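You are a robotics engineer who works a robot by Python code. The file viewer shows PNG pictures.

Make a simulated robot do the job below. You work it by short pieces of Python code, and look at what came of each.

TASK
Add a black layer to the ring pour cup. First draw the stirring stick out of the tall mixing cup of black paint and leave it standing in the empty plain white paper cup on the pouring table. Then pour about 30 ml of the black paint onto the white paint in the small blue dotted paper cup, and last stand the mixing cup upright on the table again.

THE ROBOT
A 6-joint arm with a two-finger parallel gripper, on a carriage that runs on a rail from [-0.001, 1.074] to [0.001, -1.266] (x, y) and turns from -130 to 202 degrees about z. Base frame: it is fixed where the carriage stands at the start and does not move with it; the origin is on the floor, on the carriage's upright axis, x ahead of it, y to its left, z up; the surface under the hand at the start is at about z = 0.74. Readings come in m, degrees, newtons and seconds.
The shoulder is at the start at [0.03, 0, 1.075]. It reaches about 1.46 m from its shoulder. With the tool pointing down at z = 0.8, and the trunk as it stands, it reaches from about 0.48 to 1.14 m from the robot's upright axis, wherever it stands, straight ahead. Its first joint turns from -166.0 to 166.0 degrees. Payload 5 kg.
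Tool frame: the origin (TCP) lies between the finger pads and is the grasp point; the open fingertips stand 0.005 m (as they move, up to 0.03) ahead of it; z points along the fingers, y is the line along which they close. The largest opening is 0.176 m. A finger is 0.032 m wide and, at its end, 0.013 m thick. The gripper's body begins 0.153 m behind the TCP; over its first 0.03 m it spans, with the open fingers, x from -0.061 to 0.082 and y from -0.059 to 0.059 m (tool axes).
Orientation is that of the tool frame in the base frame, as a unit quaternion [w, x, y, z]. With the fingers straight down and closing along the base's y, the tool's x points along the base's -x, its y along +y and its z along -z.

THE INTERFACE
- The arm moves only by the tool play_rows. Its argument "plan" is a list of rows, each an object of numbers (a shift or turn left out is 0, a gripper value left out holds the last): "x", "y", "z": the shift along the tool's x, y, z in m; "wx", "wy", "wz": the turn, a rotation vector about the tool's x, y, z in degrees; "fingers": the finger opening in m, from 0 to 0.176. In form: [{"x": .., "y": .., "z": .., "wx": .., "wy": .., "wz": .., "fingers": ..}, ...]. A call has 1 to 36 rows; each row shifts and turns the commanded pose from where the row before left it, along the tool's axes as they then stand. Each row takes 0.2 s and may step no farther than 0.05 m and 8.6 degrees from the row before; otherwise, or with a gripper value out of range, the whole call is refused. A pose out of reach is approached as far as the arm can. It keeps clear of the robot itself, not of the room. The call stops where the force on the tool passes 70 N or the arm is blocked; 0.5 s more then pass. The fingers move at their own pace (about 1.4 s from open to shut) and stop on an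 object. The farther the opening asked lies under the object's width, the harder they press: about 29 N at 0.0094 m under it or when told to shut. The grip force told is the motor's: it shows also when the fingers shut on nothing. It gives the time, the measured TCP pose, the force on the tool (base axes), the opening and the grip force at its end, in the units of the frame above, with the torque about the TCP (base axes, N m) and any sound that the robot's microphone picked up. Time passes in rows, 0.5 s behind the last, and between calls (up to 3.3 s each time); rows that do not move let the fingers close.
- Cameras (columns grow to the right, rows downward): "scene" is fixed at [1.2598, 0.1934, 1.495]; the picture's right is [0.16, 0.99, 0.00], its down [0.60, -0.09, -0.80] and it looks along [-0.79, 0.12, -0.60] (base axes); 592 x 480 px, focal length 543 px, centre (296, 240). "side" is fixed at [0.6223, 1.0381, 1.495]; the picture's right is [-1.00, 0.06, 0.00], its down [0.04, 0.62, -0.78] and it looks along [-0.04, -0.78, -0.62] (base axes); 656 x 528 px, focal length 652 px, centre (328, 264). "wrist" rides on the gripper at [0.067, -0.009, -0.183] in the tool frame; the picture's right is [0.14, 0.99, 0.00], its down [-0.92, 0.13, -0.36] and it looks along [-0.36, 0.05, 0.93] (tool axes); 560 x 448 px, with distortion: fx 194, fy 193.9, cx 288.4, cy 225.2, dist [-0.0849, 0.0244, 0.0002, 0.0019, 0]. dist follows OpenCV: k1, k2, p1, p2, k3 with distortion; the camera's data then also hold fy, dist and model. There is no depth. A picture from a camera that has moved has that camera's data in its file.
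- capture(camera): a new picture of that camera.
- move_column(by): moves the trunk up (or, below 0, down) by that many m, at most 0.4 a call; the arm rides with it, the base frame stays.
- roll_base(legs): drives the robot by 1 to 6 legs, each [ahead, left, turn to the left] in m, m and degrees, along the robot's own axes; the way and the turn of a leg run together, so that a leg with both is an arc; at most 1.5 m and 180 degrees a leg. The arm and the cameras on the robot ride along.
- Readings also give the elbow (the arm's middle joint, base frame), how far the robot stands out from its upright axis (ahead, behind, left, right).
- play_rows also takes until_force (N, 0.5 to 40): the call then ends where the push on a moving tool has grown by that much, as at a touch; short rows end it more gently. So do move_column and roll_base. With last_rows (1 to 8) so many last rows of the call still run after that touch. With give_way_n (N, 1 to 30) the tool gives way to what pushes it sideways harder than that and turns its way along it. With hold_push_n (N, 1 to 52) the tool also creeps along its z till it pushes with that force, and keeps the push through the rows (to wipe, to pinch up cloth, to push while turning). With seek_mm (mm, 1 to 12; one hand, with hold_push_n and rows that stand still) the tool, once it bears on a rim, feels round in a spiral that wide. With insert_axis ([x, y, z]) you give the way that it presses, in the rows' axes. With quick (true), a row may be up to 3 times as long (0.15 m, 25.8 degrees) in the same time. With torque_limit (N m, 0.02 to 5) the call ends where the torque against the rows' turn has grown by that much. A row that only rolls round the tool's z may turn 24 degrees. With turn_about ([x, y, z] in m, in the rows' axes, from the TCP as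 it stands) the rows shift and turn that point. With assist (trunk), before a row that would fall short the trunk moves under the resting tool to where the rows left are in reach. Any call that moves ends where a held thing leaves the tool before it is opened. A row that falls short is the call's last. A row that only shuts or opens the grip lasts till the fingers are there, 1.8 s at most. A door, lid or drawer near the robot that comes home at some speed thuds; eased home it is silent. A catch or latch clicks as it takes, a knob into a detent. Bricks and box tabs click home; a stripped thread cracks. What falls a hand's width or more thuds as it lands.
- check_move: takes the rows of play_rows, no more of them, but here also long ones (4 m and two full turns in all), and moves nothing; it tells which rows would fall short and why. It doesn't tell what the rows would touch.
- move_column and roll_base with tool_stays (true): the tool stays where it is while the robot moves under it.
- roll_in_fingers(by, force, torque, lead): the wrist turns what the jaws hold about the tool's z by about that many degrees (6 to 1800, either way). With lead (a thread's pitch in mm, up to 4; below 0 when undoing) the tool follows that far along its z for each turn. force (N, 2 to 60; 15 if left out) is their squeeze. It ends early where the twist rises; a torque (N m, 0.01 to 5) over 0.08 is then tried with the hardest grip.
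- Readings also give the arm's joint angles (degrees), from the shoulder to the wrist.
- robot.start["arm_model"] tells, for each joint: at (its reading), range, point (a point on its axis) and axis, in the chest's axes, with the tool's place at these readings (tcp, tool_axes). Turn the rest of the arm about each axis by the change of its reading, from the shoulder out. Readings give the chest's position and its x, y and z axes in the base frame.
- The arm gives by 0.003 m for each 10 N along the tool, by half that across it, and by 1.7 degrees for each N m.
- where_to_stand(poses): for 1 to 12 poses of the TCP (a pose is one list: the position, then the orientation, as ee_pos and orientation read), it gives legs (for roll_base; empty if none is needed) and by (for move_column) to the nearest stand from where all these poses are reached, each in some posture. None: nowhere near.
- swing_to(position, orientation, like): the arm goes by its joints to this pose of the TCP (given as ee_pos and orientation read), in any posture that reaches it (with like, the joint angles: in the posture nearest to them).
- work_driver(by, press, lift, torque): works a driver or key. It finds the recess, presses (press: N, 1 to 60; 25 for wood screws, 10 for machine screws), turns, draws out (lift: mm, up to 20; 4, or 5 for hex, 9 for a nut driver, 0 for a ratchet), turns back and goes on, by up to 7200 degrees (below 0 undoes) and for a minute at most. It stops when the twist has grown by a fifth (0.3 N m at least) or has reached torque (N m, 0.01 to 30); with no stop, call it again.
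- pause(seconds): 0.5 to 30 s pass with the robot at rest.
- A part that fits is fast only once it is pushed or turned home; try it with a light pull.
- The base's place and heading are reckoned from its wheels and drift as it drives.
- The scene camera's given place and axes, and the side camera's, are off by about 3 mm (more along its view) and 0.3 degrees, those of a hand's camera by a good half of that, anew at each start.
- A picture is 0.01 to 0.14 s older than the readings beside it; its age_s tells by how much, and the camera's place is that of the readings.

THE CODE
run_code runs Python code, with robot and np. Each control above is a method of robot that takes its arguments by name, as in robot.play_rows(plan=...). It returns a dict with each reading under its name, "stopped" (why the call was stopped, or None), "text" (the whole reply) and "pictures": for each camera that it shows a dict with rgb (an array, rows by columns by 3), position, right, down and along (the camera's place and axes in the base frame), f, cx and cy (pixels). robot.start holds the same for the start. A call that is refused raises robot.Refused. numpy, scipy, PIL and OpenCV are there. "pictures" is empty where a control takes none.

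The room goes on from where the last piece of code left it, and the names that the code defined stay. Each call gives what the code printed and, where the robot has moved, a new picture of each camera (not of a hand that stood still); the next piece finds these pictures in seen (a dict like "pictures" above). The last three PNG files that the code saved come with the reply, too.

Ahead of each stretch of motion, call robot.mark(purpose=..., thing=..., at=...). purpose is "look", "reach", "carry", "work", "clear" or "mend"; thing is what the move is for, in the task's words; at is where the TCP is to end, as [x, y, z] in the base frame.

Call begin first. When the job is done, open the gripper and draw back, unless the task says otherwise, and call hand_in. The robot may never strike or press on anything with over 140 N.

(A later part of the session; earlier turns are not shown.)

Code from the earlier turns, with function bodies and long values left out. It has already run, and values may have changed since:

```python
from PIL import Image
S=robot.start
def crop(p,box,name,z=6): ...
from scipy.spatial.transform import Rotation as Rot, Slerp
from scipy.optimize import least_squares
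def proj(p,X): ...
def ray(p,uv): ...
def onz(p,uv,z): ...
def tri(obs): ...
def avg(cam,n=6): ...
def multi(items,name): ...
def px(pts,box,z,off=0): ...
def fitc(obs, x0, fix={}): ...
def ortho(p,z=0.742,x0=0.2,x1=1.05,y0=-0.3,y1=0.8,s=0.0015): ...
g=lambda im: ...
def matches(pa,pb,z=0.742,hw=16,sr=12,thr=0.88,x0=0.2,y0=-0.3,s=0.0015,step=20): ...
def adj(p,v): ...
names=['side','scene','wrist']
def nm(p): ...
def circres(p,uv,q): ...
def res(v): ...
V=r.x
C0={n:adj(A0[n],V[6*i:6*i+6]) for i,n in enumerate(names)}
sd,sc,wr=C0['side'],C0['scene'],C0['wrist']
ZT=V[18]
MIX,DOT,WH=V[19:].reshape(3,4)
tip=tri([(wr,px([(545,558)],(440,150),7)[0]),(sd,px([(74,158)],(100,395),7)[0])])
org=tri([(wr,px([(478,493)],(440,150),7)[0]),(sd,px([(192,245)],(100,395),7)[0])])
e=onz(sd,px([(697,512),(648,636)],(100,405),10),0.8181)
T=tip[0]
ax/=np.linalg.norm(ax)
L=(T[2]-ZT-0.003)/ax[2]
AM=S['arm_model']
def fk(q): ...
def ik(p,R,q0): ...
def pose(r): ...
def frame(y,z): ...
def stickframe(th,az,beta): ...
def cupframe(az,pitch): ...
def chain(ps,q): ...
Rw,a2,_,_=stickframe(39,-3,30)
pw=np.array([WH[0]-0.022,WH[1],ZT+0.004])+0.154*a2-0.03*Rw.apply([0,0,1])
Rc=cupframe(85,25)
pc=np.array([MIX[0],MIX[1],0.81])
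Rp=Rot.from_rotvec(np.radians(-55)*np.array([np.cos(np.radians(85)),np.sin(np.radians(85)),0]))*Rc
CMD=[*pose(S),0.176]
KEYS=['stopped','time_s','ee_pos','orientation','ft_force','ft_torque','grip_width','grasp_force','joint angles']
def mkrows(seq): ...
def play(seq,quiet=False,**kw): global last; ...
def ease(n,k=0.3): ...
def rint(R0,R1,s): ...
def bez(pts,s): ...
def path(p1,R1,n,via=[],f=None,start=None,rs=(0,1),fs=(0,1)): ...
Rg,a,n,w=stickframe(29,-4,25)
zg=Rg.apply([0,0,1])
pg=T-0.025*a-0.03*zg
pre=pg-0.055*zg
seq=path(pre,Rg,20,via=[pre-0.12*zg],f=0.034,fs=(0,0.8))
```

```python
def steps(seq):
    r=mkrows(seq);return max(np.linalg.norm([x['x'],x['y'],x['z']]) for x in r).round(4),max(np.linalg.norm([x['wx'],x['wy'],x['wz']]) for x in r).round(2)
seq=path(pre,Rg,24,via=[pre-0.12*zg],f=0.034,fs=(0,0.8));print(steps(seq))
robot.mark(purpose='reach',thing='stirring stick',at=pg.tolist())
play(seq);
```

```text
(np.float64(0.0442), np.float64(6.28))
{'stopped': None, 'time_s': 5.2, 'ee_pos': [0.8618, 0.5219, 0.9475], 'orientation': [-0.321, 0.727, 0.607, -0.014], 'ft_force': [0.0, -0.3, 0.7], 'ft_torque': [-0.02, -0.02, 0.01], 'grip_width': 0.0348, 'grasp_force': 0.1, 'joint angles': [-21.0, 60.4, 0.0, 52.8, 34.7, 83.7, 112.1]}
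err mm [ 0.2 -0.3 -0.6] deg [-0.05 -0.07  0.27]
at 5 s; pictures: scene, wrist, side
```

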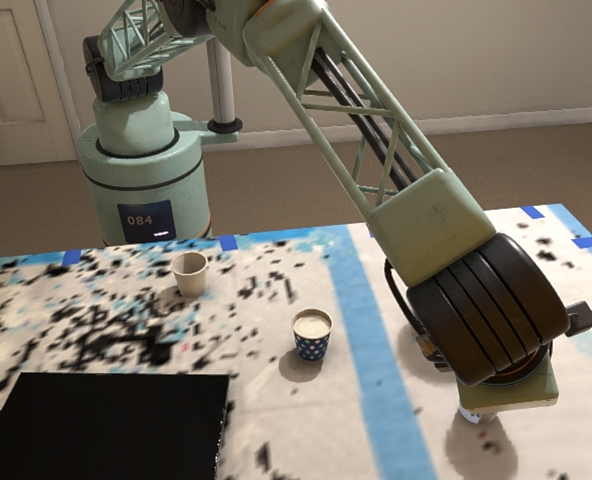

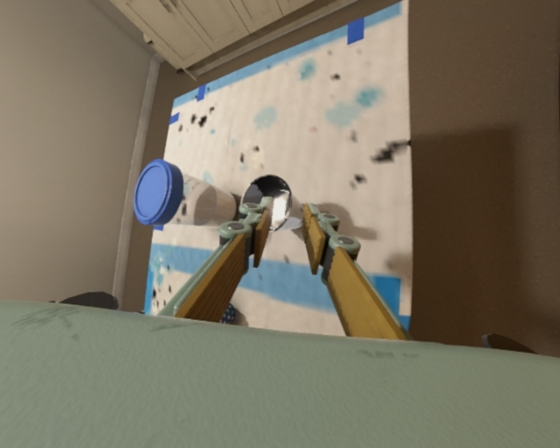

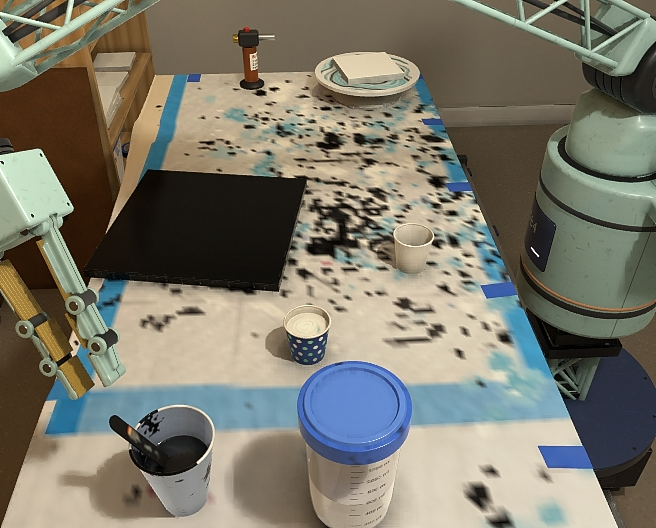

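```python
from PIL import ImageDraw
R00=pose(S)[1]
def look(cam,n=5):
    p=avg(cam,n);i=names.index(cam);v=V[6*i:6*i+6].copy()
    if cam=='wrist':
        D=CMD[1]*R00.inv();v=np.r_[D.apply(v[:3]),D.apply(v[3:])]
    return adj(p,v)
def over(p,box,z,lines,gam=True):
    im=Image.fromarray(g(p['rgb']) if gam else p['rgb']).crop(box);im=im.resize((im.width*z,im.height*z),Image.BICUBIC);d=ImageDraw.Draw(im)
    for X,c in lines:
        uv=(proj(p,X)-box[:2])*z
        if len(uv)==1:d.ellipse([*(uv[0]-3),*(uv[0]+3)],outline=c)
        else:d.line([tuple(u) for u in uv],fill=c,width=1)
    return im
def hcat(ims,name):
    o=Image.new('RGB',(sum(i.width for i in ims),max(i.height for i in ims)));x=0
    for i in ims:o.paste(i,(x,0));x+=i.width
    o.save(name)
def circ(x,y,z,r):
    t=np.linspace(0,2*np.pi,73);return np.c_[x+r*np.cos(t),y+r*np.sin(t),np.full_like(t,z)]
def pads(p,R,wd,tz=0.03):
    return [(p+R.apply([[-.016,s*wd/2,tz-.04],[-.016,s*wd/2,tz],[.016,s*wd/2,tz],[.016,s*wd/2,tz-.04]]),'red') for s in(1,-1)]
def stickl(T,a,w,L=0.18,hw=0.009): return [(np.array([T+hw*w,T-hw*w,T-L*a-hw*w,T-L*a+hw*w,T+hw*w]),'lime')]
s1,w1=look('side'),look('wrist');p,R=pose(last)
ls=pads(p,R,0.0348)+stickl(T,a,w)+[(circ(*MIX),'cyan')]
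hcat([over(s1,(30,330,220,490),5,ls)],'a.png')
hcat([over(w1,(235,165,335,255),8,ls),over(w1,(235,165,335,255),8,[],False)],'b.png')
```

```text
at 5 s; pictures: a.png, b.png
```

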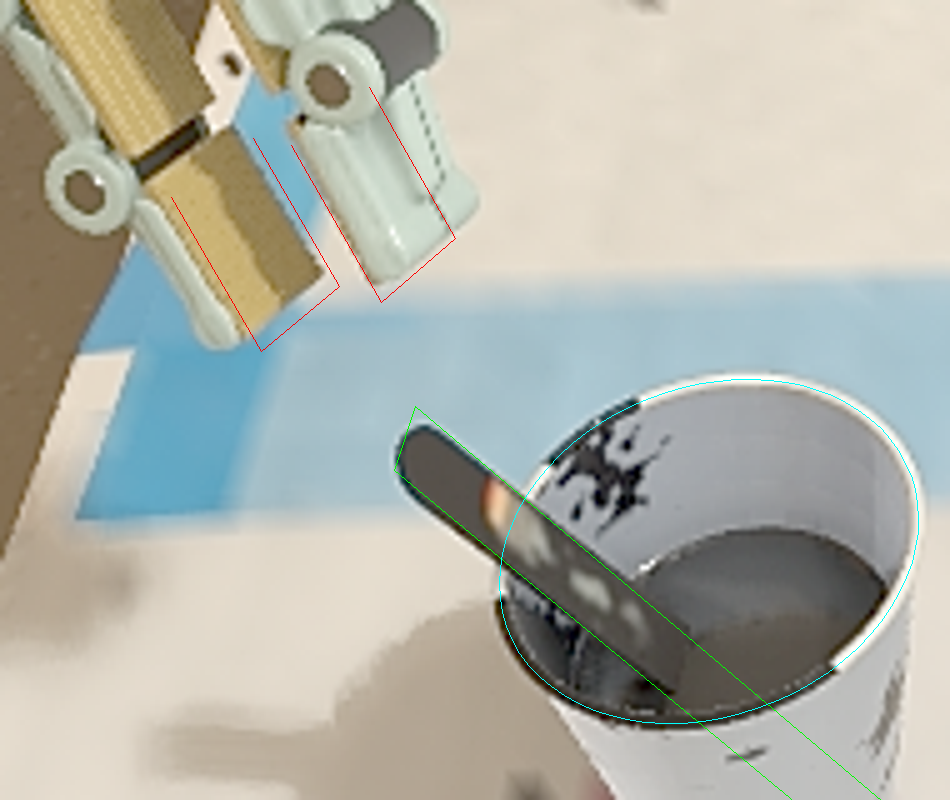

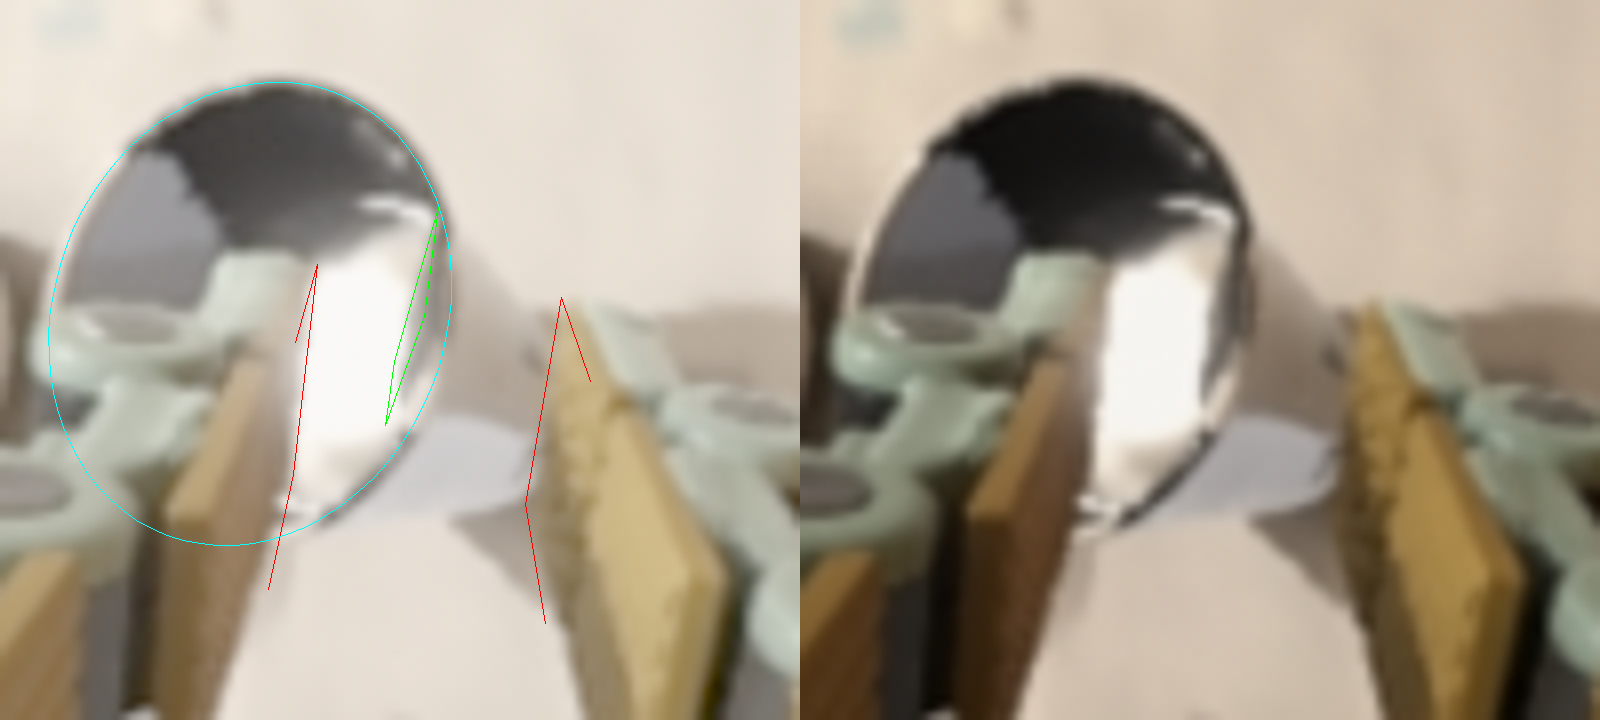

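```python
pg=pg+0.003*zg
robot.mark(purpose='reach',thing='stirring stick',at=pg.tolist())
seq=path(pg,Rg,7,f=0.022)+[(pg,Rg,0.014),(pg,Rg,0.0),(pg,Rg,0.0)]
play(seq)
s1,w1=look('side'),look('wrist');p,R=pose(last)
ls=pads(p,R,0.002,0.027)+stickl(T,a,w)+[(circ(*MIX),'cyan')]
hcat([over(s1,(60,360,230,528),5,ls),over(w1,(235,155,335,255),8,ls)],'a.png')
```

```text
{'stopped': None, 'time_s': 8.1, 'ee_pos': [0.8384, 0.5482, 0.9029], 'orientation': [-0.321, 0.729, 0.604, -0.013], 'ft_force': [0.3, 0.0, -0.1], 'ft_torque': [0.02, 0.01, 0.01], 'grip_width': 0.0021, 'grasp_force': 21.6, 'joint angles': [-22.8, 60.8, 0.0, 57.8, 36.1, 78.2, 110.5]}
err mm [ 0.5 -0.3  0.7] deg [-0.06 -0.05 -0.15]
at 8 s; pictures: scene, wrist, side, a.png
```

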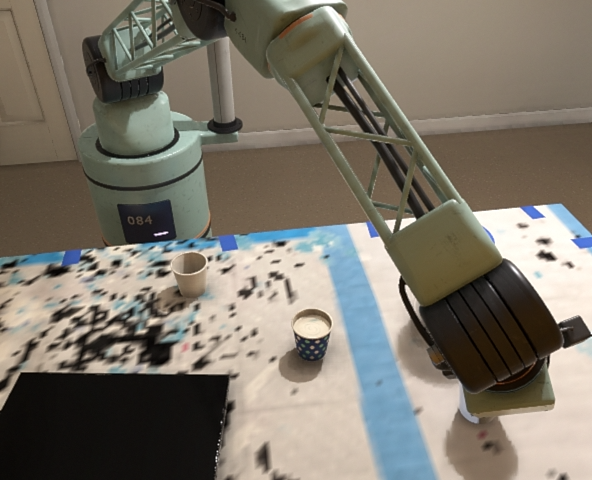

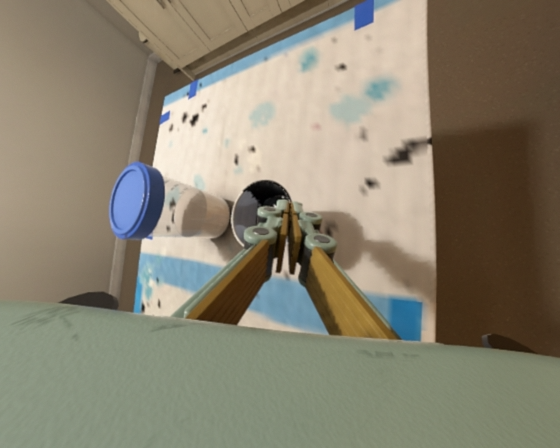

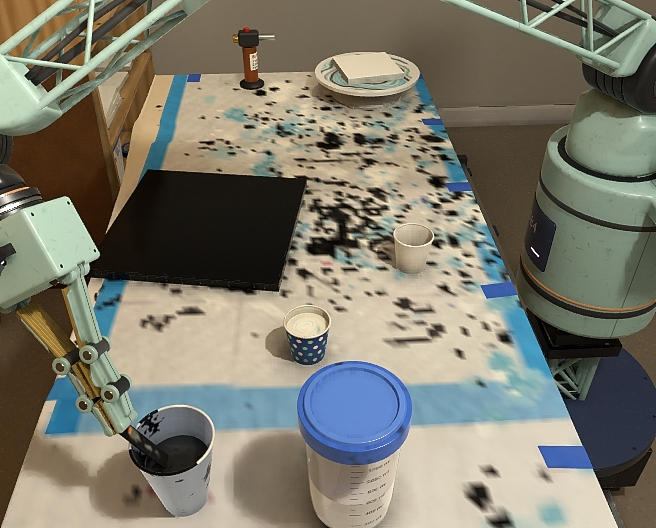

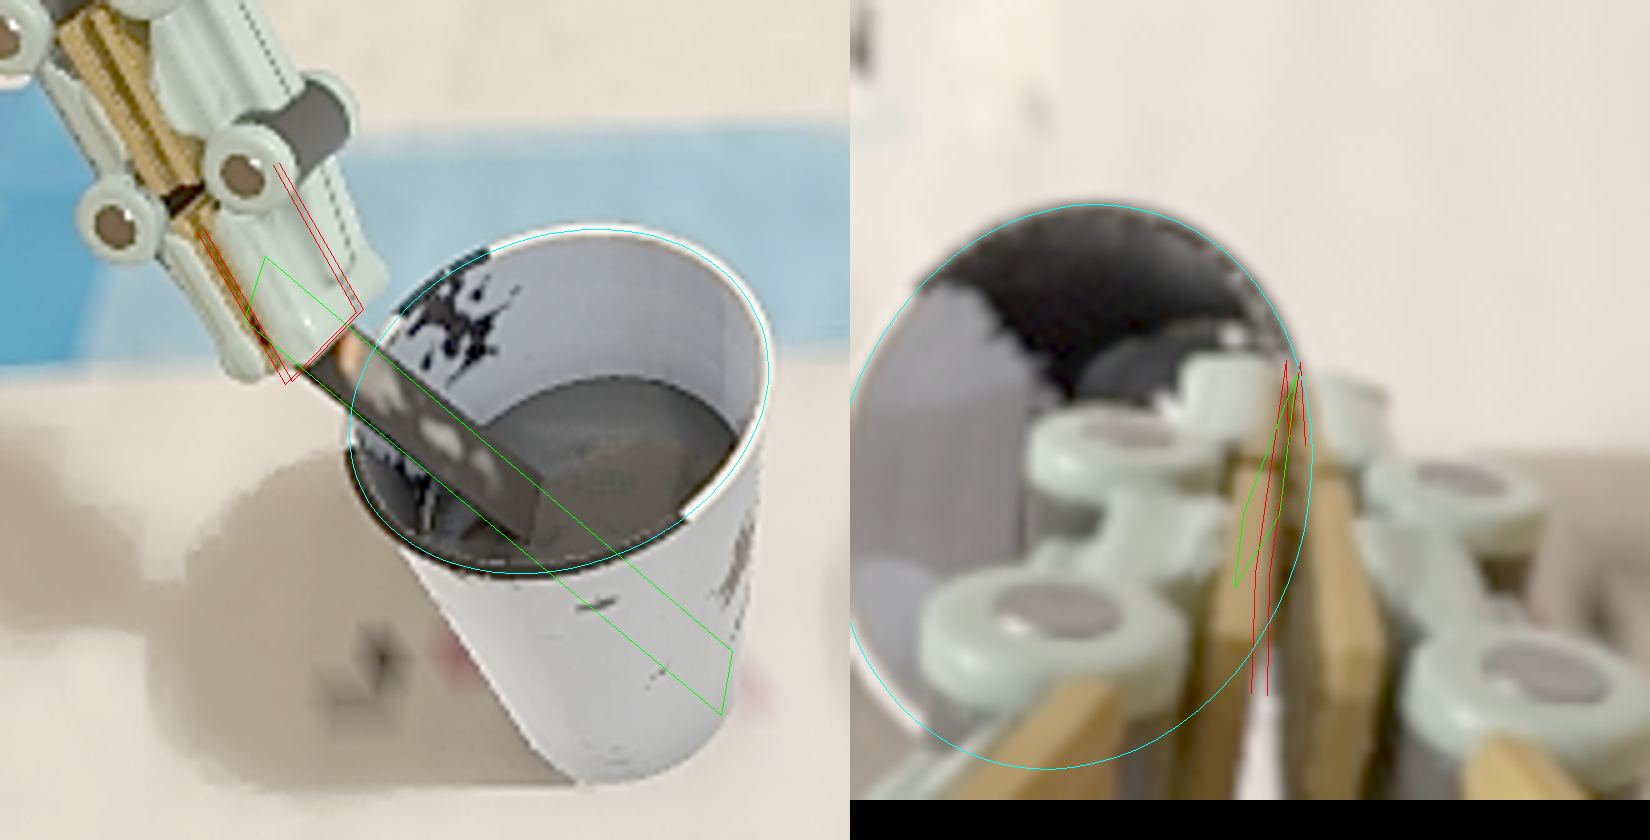

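```python
pl=pg+[0.024,-0.002,0.14]
robot.mark(purpose='carry',thing='stirring stick',at=pl.tolist())
play(path(pl,Rg,12))
s1,w1,c1=look('side'),look('wrist'),look('scene');p,R=pose(last)
T1=T+pl-pg
ls=pads(p,R,0.002,0.027)+stickl(T1,a,w)+[(circ(*MIX),'cyan')]
hcat([over(s1,(0,290,230,528),4,ls),over(w1,(235,155,335,255),7,ls)],'a.png')
```

```text
{'stopped': None, 'time_s': 10.8, 'ee_pos': [0.8625, 0.5457, 1.0419], 'orientation': [-0.321, 0.729, 0.605, -0.014], 'ft_force': [-0.2, 0.1, 0.7], 'ft_torque': [-0.02, 0.02, 0.0], 'grip_width': 0.0021, 'grasp_force': 21.9, 'joint angles': [-22.2, 58.5, 0.0, 45.4, 35.0, 90.5, 118.7]}
err mm [ 0.6 -0.8 -0.3] deg [-0.12 -0.   -0.03]
at 11 s; pictures: scene, wrist, side, a.png
```

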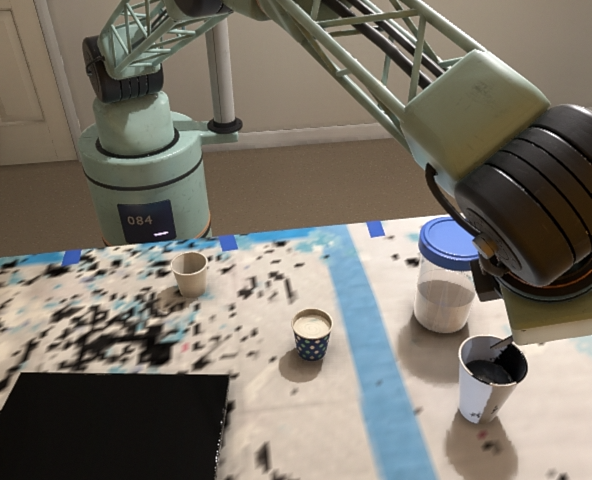

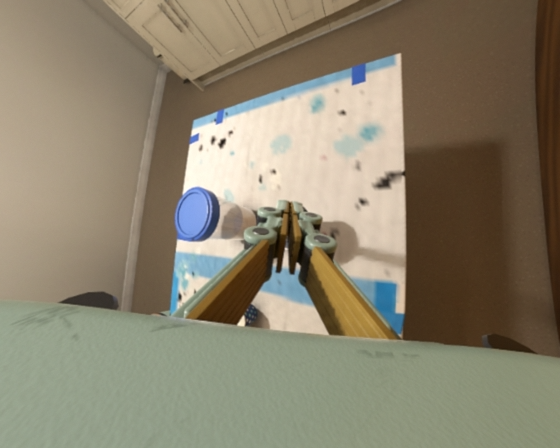

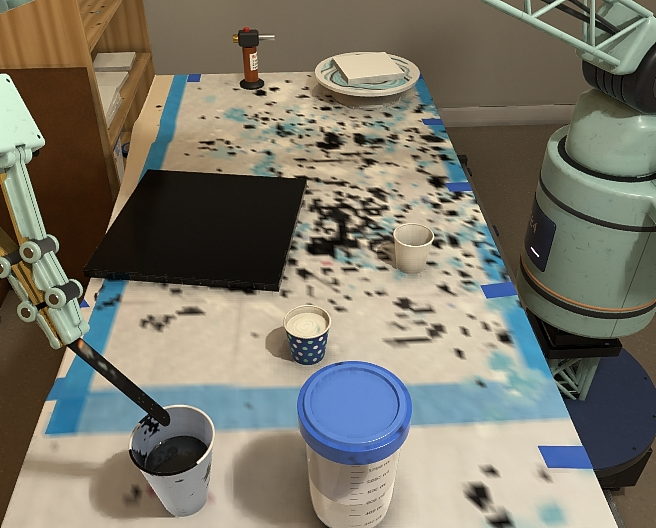

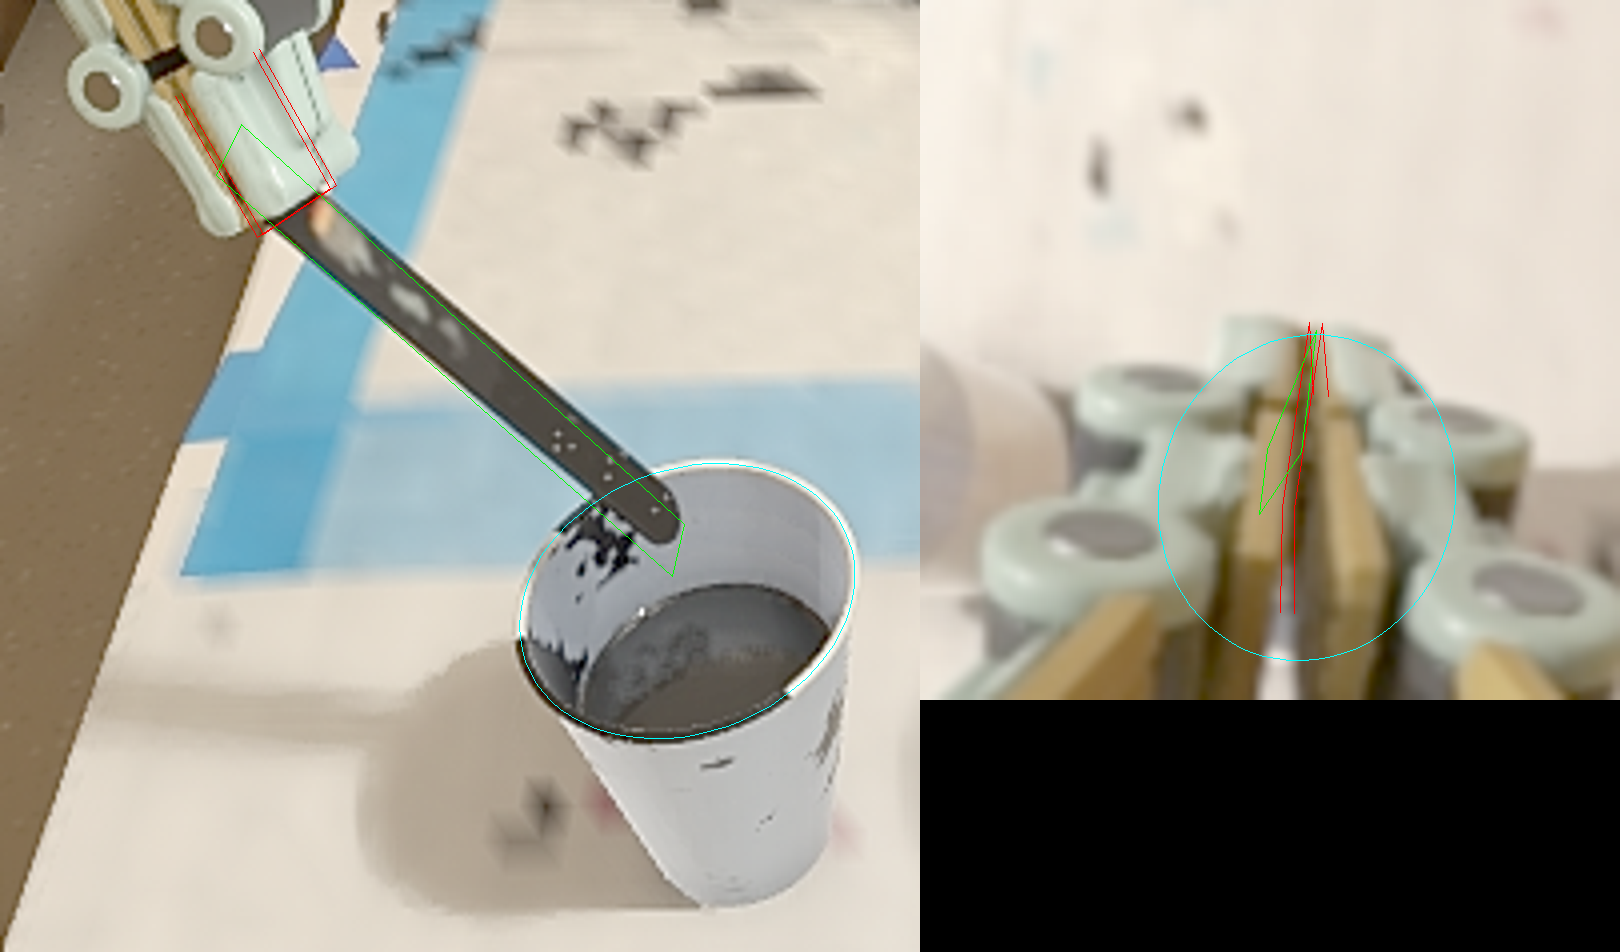

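```python
hcat([over(s1,(135,390,185,440),14,[]),over(c1,(475,320,525,370),14,ls)],'a.png')
```

```text
at 11 s; pictures: a.png
```

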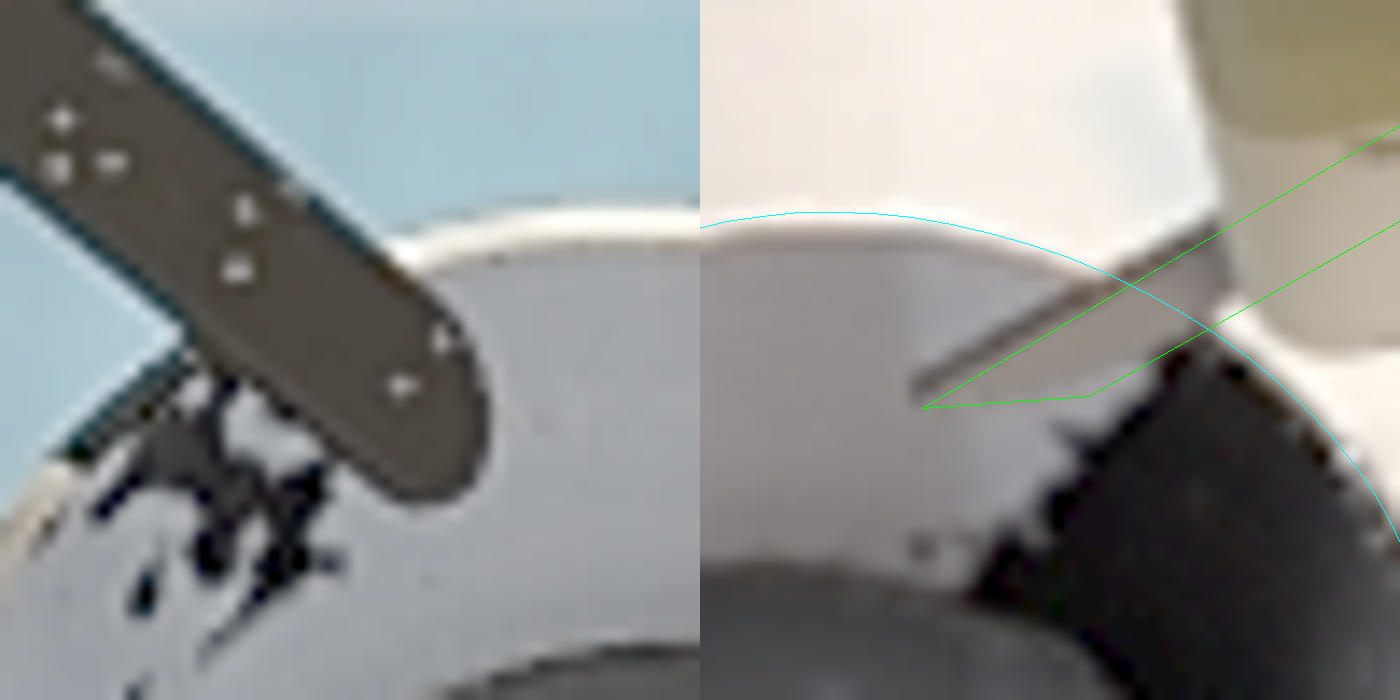

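```python
B,e=tri([(s1,px([(487,445)],(135,390),14)[0]),(c1,px([(965,408)],(475,320),14,700)[0])]);print(B,e,T1-0.18*a,np.linalg.norm(T1-B))
Bt=R.inv().apply(B-p);Tt=Rg.inv().apply(T-pg);print(Bt,Tt)
at=(Tt-Bt)/np.linalg.norm(Tt-Bt);print(at,np.degrees(np.arctan2(at[0],-at[2])))
def arm(ps,q):
    for p_,R_,_ in ps:
        q,e=ik(p_,R_,q);print(p_.round(3),(p_+R_.apply(Bt)).round(3),q.round(0),round(e,4))
beta=np.degrees(np.arctan2(at[0],-at[2]))
Rw,a2,n2,w2=stickframe(37,0,beta)
Bw=np.array([WH[0]+0.004,WH[1],WH[2]+0.02])
sq=path(Bw,Rw,26,via=[[0.71,0.40,0.96],[0.47,0.54,0.93],[0.42,0.13,0.92]],start=(CMD[0]+Rg.apply(Bt),Rg,0))
seq=[(b-R_.apply(Bt),R_,None) for b,R_,_ in sq];print(steps(seq))
arm(seq[::2],last['joint angles'])
print('min dist dot',min(np.linalg.norm(b[:2]-DOT[:2]) for b,_,_ in sq),'jar',min(np.linalg.norm(b[:2]-[0.567,0.578]) for b,_,_ in sq))
```

```text
[0.77674303 0.55793606 0.88710071] [array([-0.47,  0.44]), array([-0.39, -0.31])] [0.77588252 0.56392002 0.88520067] 0.1778179809373552
[-0.06901928 -0.00056865  0.16340997] [ 1.05654565e-02 -3.81407936e-17  4.34230532e-03]
[ 0.44744024  0.00319706 -0.89430812] 26.579716885037683
(np.float64(0.0399), np.float64(0.48))
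[0.861 0.544 1.043] [0.775 0.557 0.888] [-22.  58.   0.  46.  35.  91. 118.] 0.0
[0.853 0.528 1.05 ] [0.767 0.541 0.896] [-21.  56.   0.  49.  35.  90. 117.] 0.0
[0.833 0.502 1.062] [0.746 0.515 0.909] [-20.  53.   0.  55.  35.  89. 115.] 0.0
[0.796 0.474 1.074] [0.706 0.487 0.922] [-20.  48.   0.  65.  35.  86. 112.] 0.0
[0.741 0.446 1.081] [0.649 0.458 0.93 ] [-19.  43.   0.  76.  35.  83. 108.] 0.0
[0.683 0.411 1.081] [0.589 0.424 0.931] [-18.  38.   0.  86.  36.  80. 104.] 0.0
[0.63  0.365 1.074] [0.533 0.377 0.926] [-16.  34.   0.  96.  35.  77.  99.] 0.0
[0.586 0.304 1.063] [0.487 0.316 0.916] [-12.  31.   0. 104.  34.  75.  94.] 0.0
[0.554 0.233 1.046] [0.453 0.245 0.901] [ -7.  29.   0. 110.  32.  74.  88.] 0.0
[0.535 0.165 1.024] [0.431 0.176 0.88 ] [ -1.  30.   0. 114.  29.  74.  83.] 0.0
[0.527 0.122 1.002] [0.422 0.133 0.859] [  2.  31.   0. 115.  27.  73.  80.] 0.0
[0.526 0.104 0.984] [0.42  0.116 0.842] [  4.  33.   0. 115.  26.  72.  78.] 0.0
[0.526 0.1   0.974] [0.419 0.111 0.833] [  4.  33.   0. 115.  25.  71.  78.] 0.0
min dist dot 0.09637941878266088 jar 0.1453680034619512
at 11 s; pictures: none, as the robot has not moved
```

```python
Bend=np.array([WH[0]-0.020,WH[1],ZT+0.006])
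robot.mark(purpose='carry',thing='stirring stick',at=(Bend-Rw.apply(Bt)).tolist())
r=robot.pause(seconds=2);print(r['text'])
play(seq)
s1,w1,c1=look('side'),look('wrist'),look('scene');p,R=pose(last)
T1=p+R.apply(Tt)
ls=stickl(T1,R.apply(at),w2,0.178)+[(circ(*WH),'cyan'),(circ(*WH[:2],ZT,0.0256),'cyan')]
hcat([over(s1,(320,130,450,285),5,ls),over(c1,(140,190,240,310),5,ls),over(w1,(245,175,325,255),6,ls)],'a.png')
```

```text
time_s: 13.5
ee_pos: [0.8621, 0.5459, 1.0422]
orientation: [-0.322, 0.729, 0.604, -0.013]
ft_force: [-0.4, -0.3, -0.2]
mean force: [-0.18, -0.12, 0.06]
ft_torque: [0.01, 0.03, -0.01]
grip_width: 0.0021
grasp_force: 21.6
joint angles: [-22.2, 58.5, 0.0, 45.4, 35.1, 90.5, 118.6]
elbow: [0.565, 0.2198, 1.3761]
trunk travel left (down, up): [-0.042, 0.308]
robot x, y, heading: [0.0001, -0.0011, 0.2]
stands out: [1.055, 0.247, 1.304, 1.496]
chest position: [0.0003, 0.0001, 1.0743]
chest axes: [[1.0, 0.0, 0.0], [0.0, 1.0, 0.0], [0.0, 0.0, 1.0]]
{'stopped': None, 'time_s': 19.0, 'ee_pos': [0.5262, 0.0989, 0.9715], 'orientation': [-0.371, 0.705, 0.601, -0.064], 'ft_force': [0.9, -0.2, -0.2], 'ft_torque': [0.02, 0.01, 0.0], 'grip_width': 0.0021, 'grasp_force': 21.9, 'joint angles': [4.2, 33.6, 0.0, 115.6, 25.5, 71.1, 77.5]}
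err mm [-0.2 -0.8 -1.1] deg [-0.14 -0.13 -0.06]
at 20 s; pictures: scene, wrist, side, a.png
```

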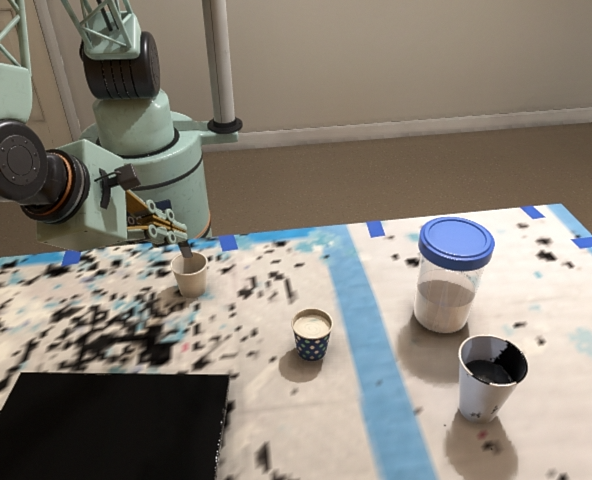

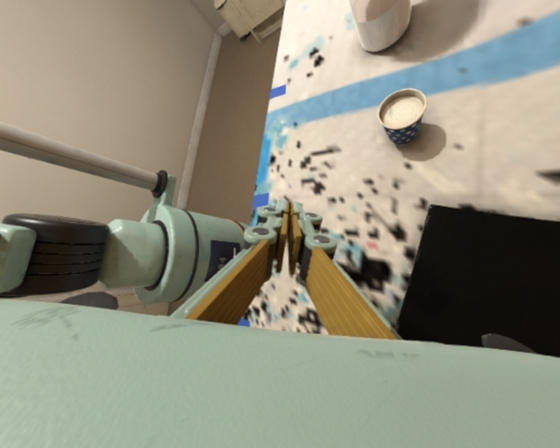

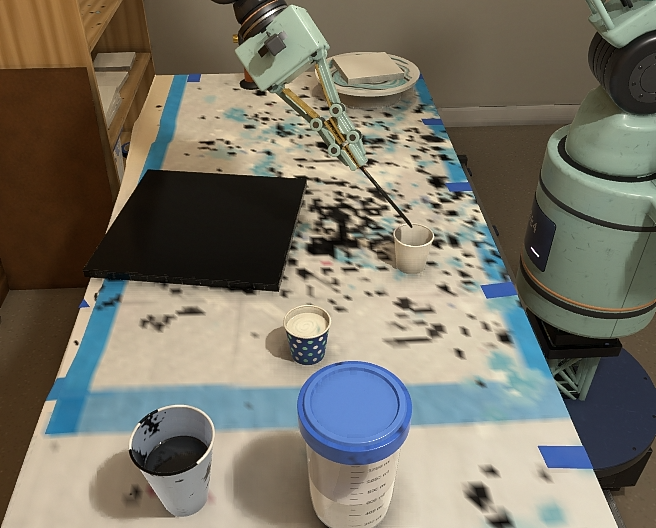

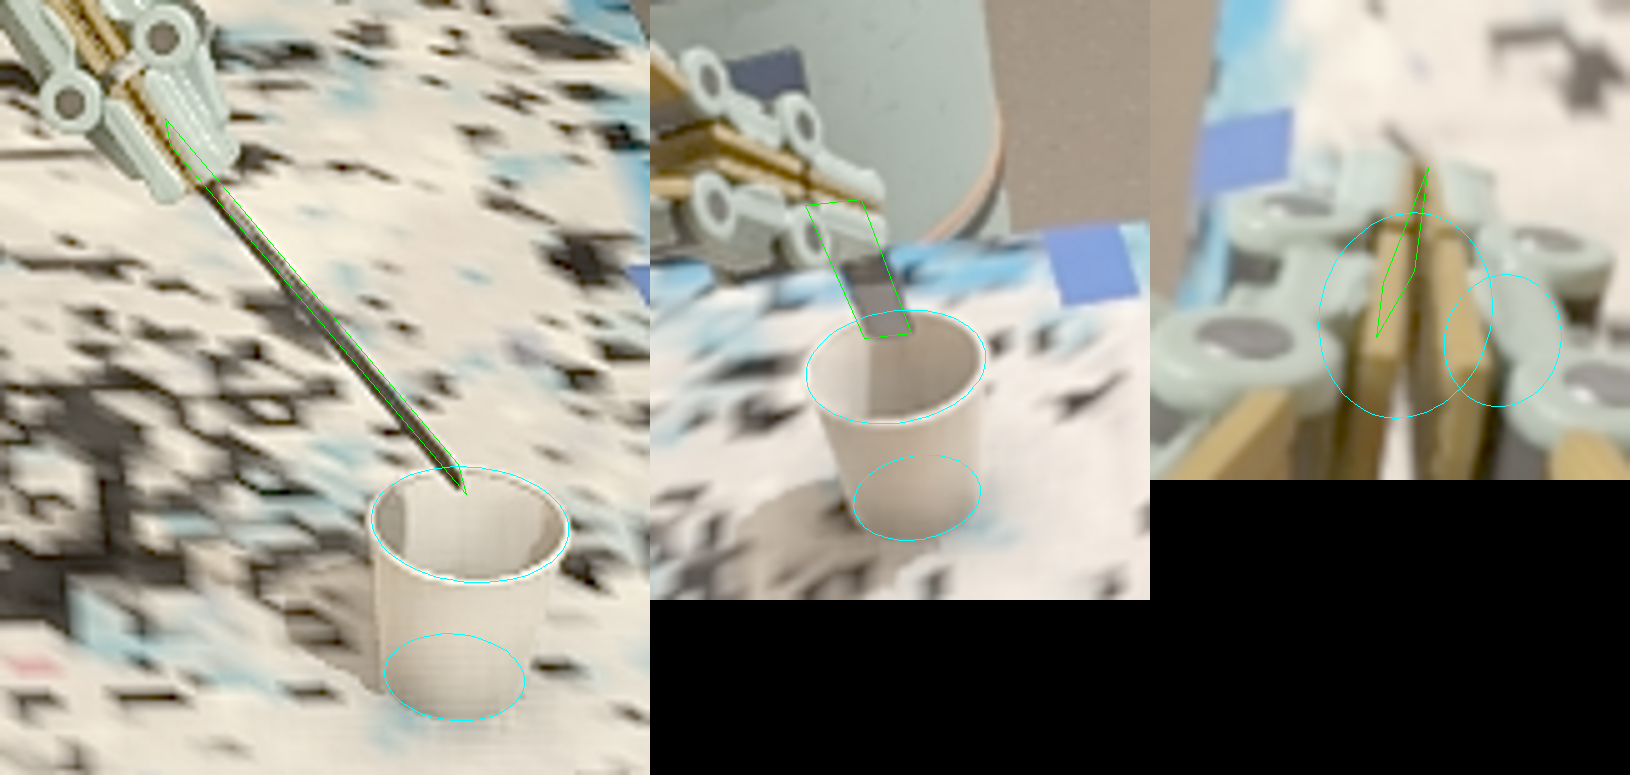

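```python
Bend=np.array([WH[0]-0.0215,WH[1]+0.0005,0.7492]);pe=Bend-Rw.apply(Bt)
robot.mark(purpose='carry',thing='stirring stick',at=pe.tolist())
play(path(pe,Rw,11,via=[pe+[0.006,0,0.045]]))
s1,w1,c1=look('side'),look('wrist'),look('scene');p,R=pose(last)
T1=p+R.apply(Tt);print(p+R.apply(Bt)-[*WH[:2],ZT])
ls=stickl(T1,R.apply(at),w2,0.178)+[(circ(*WH),'cyan'),(circ(*WH[:2],ZT,0.0256),'cyan')]
hcat([over(s1,(340,170,450,285),7,ls),over(c1,(150,220,230,310),7,ls)],'a.png')
hcat([over(c1,(420,400,470,450),8,[]),over(sc,(420,400,470,450),8,[])],'b.png')
```

```text
{'stopped': None, 'time_s': 22.1, 'ee_pos': [0.5013, 0.0999, 0.889], 'orientation': [-0.371, 0.705, 0.6, -0.064], 'ft_force': [-0.8, 0.6, 0.0], 'ft_torque': [0.01, 0.01, 0.03], 'grip_width': 0.0021, 'grasp_force': 21.9, 'joint angles': [4.3, 39.0, 0.0, 120.3, 27.4, 62.1, 72.6]}
err mm [ 0.4 -0.3 -1.2] deg [-0.15 -0.08 -0.14]
[-0.02086447  0.00010421  0.00603428]
at 23 s; pictures: scene, wrist, side, a.png, b.png
```

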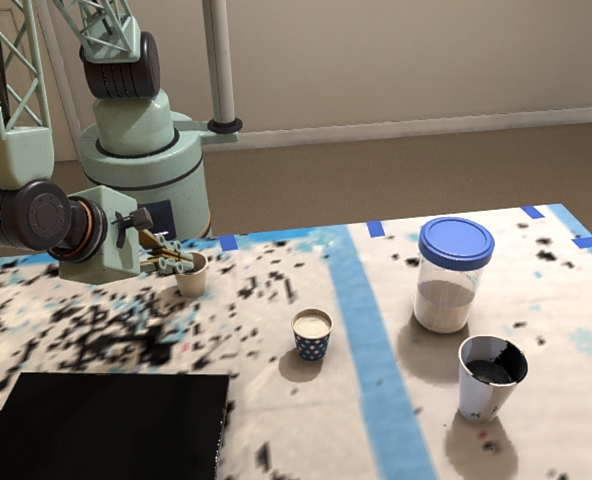

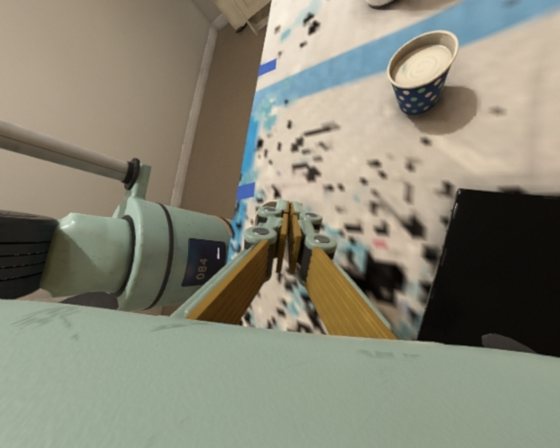

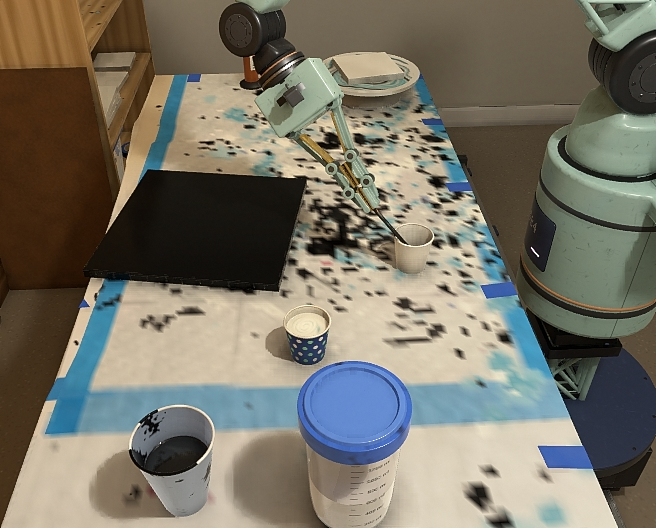

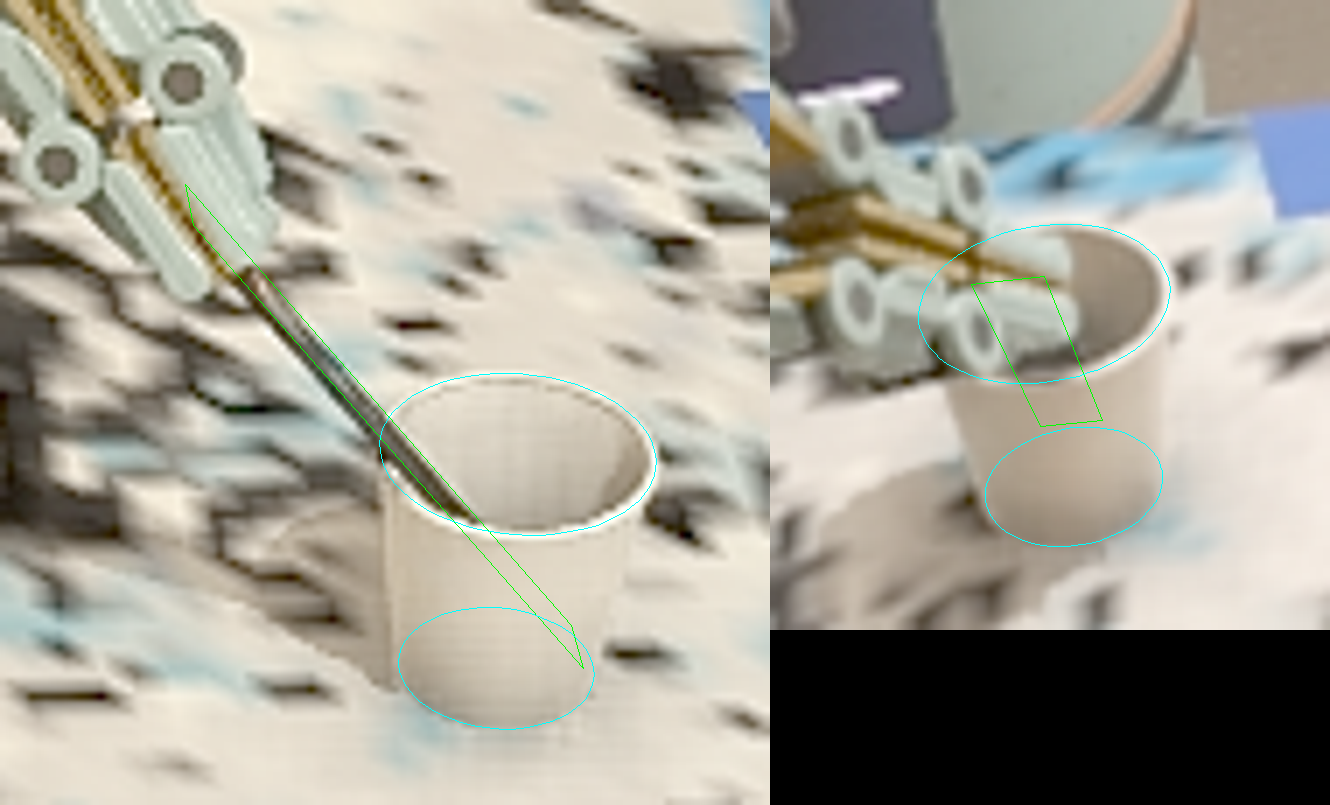

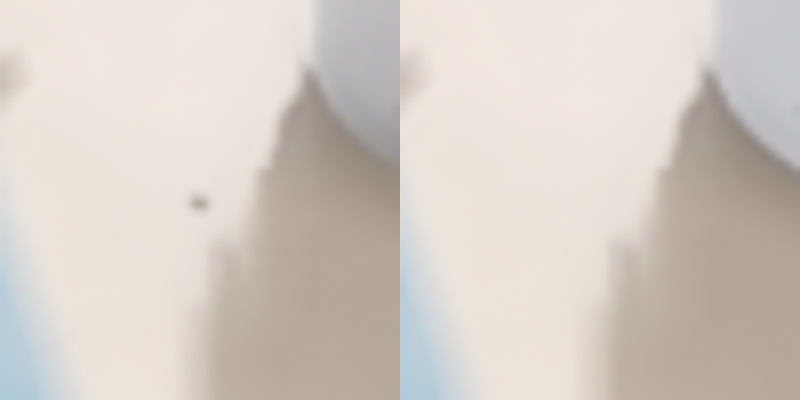

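```python
zw=Rw.apply([0,0,1])
robot.mark(purpose='clear',thing='stirring stick',at=(pe-0.06*zw).tolist())
play([(pe,Rw,f) for f in (0.013,0.022,0.036)])
s1,w1,c1=look('side'),look('wrist'),look('scene');p,R=pose(last)
hcat([over(s1,(340,170,450,285),6,ls),over(c1,(150,220,230,310),6,ls),over(w1,(245,175,325,255),6,ls)],'a.png')
```

```text
{'stopped': None, 'time_s': 24.1, 'ee_pos': [0.5013, 0.0998, 0.8891], 'orientation': [-0.371, 0.705, 0.601, -0.064], 'ft_force': [-1.3, -0.5, -0.6], 'ft_torque': [0.01, 0.04, -0.01], 'grip_width': 0.0358, 'grasp_force': 0.1, 'joint angles': [4.3, 39.0, 0.0, 120.3, 27.4, 62.1, 72.6]}
err mm [ 0.4 -0.4 -1.1] deg [-0.14 -0.13 -0.06]
at 25 s; pictures: scene, wrist, side, a.png
```

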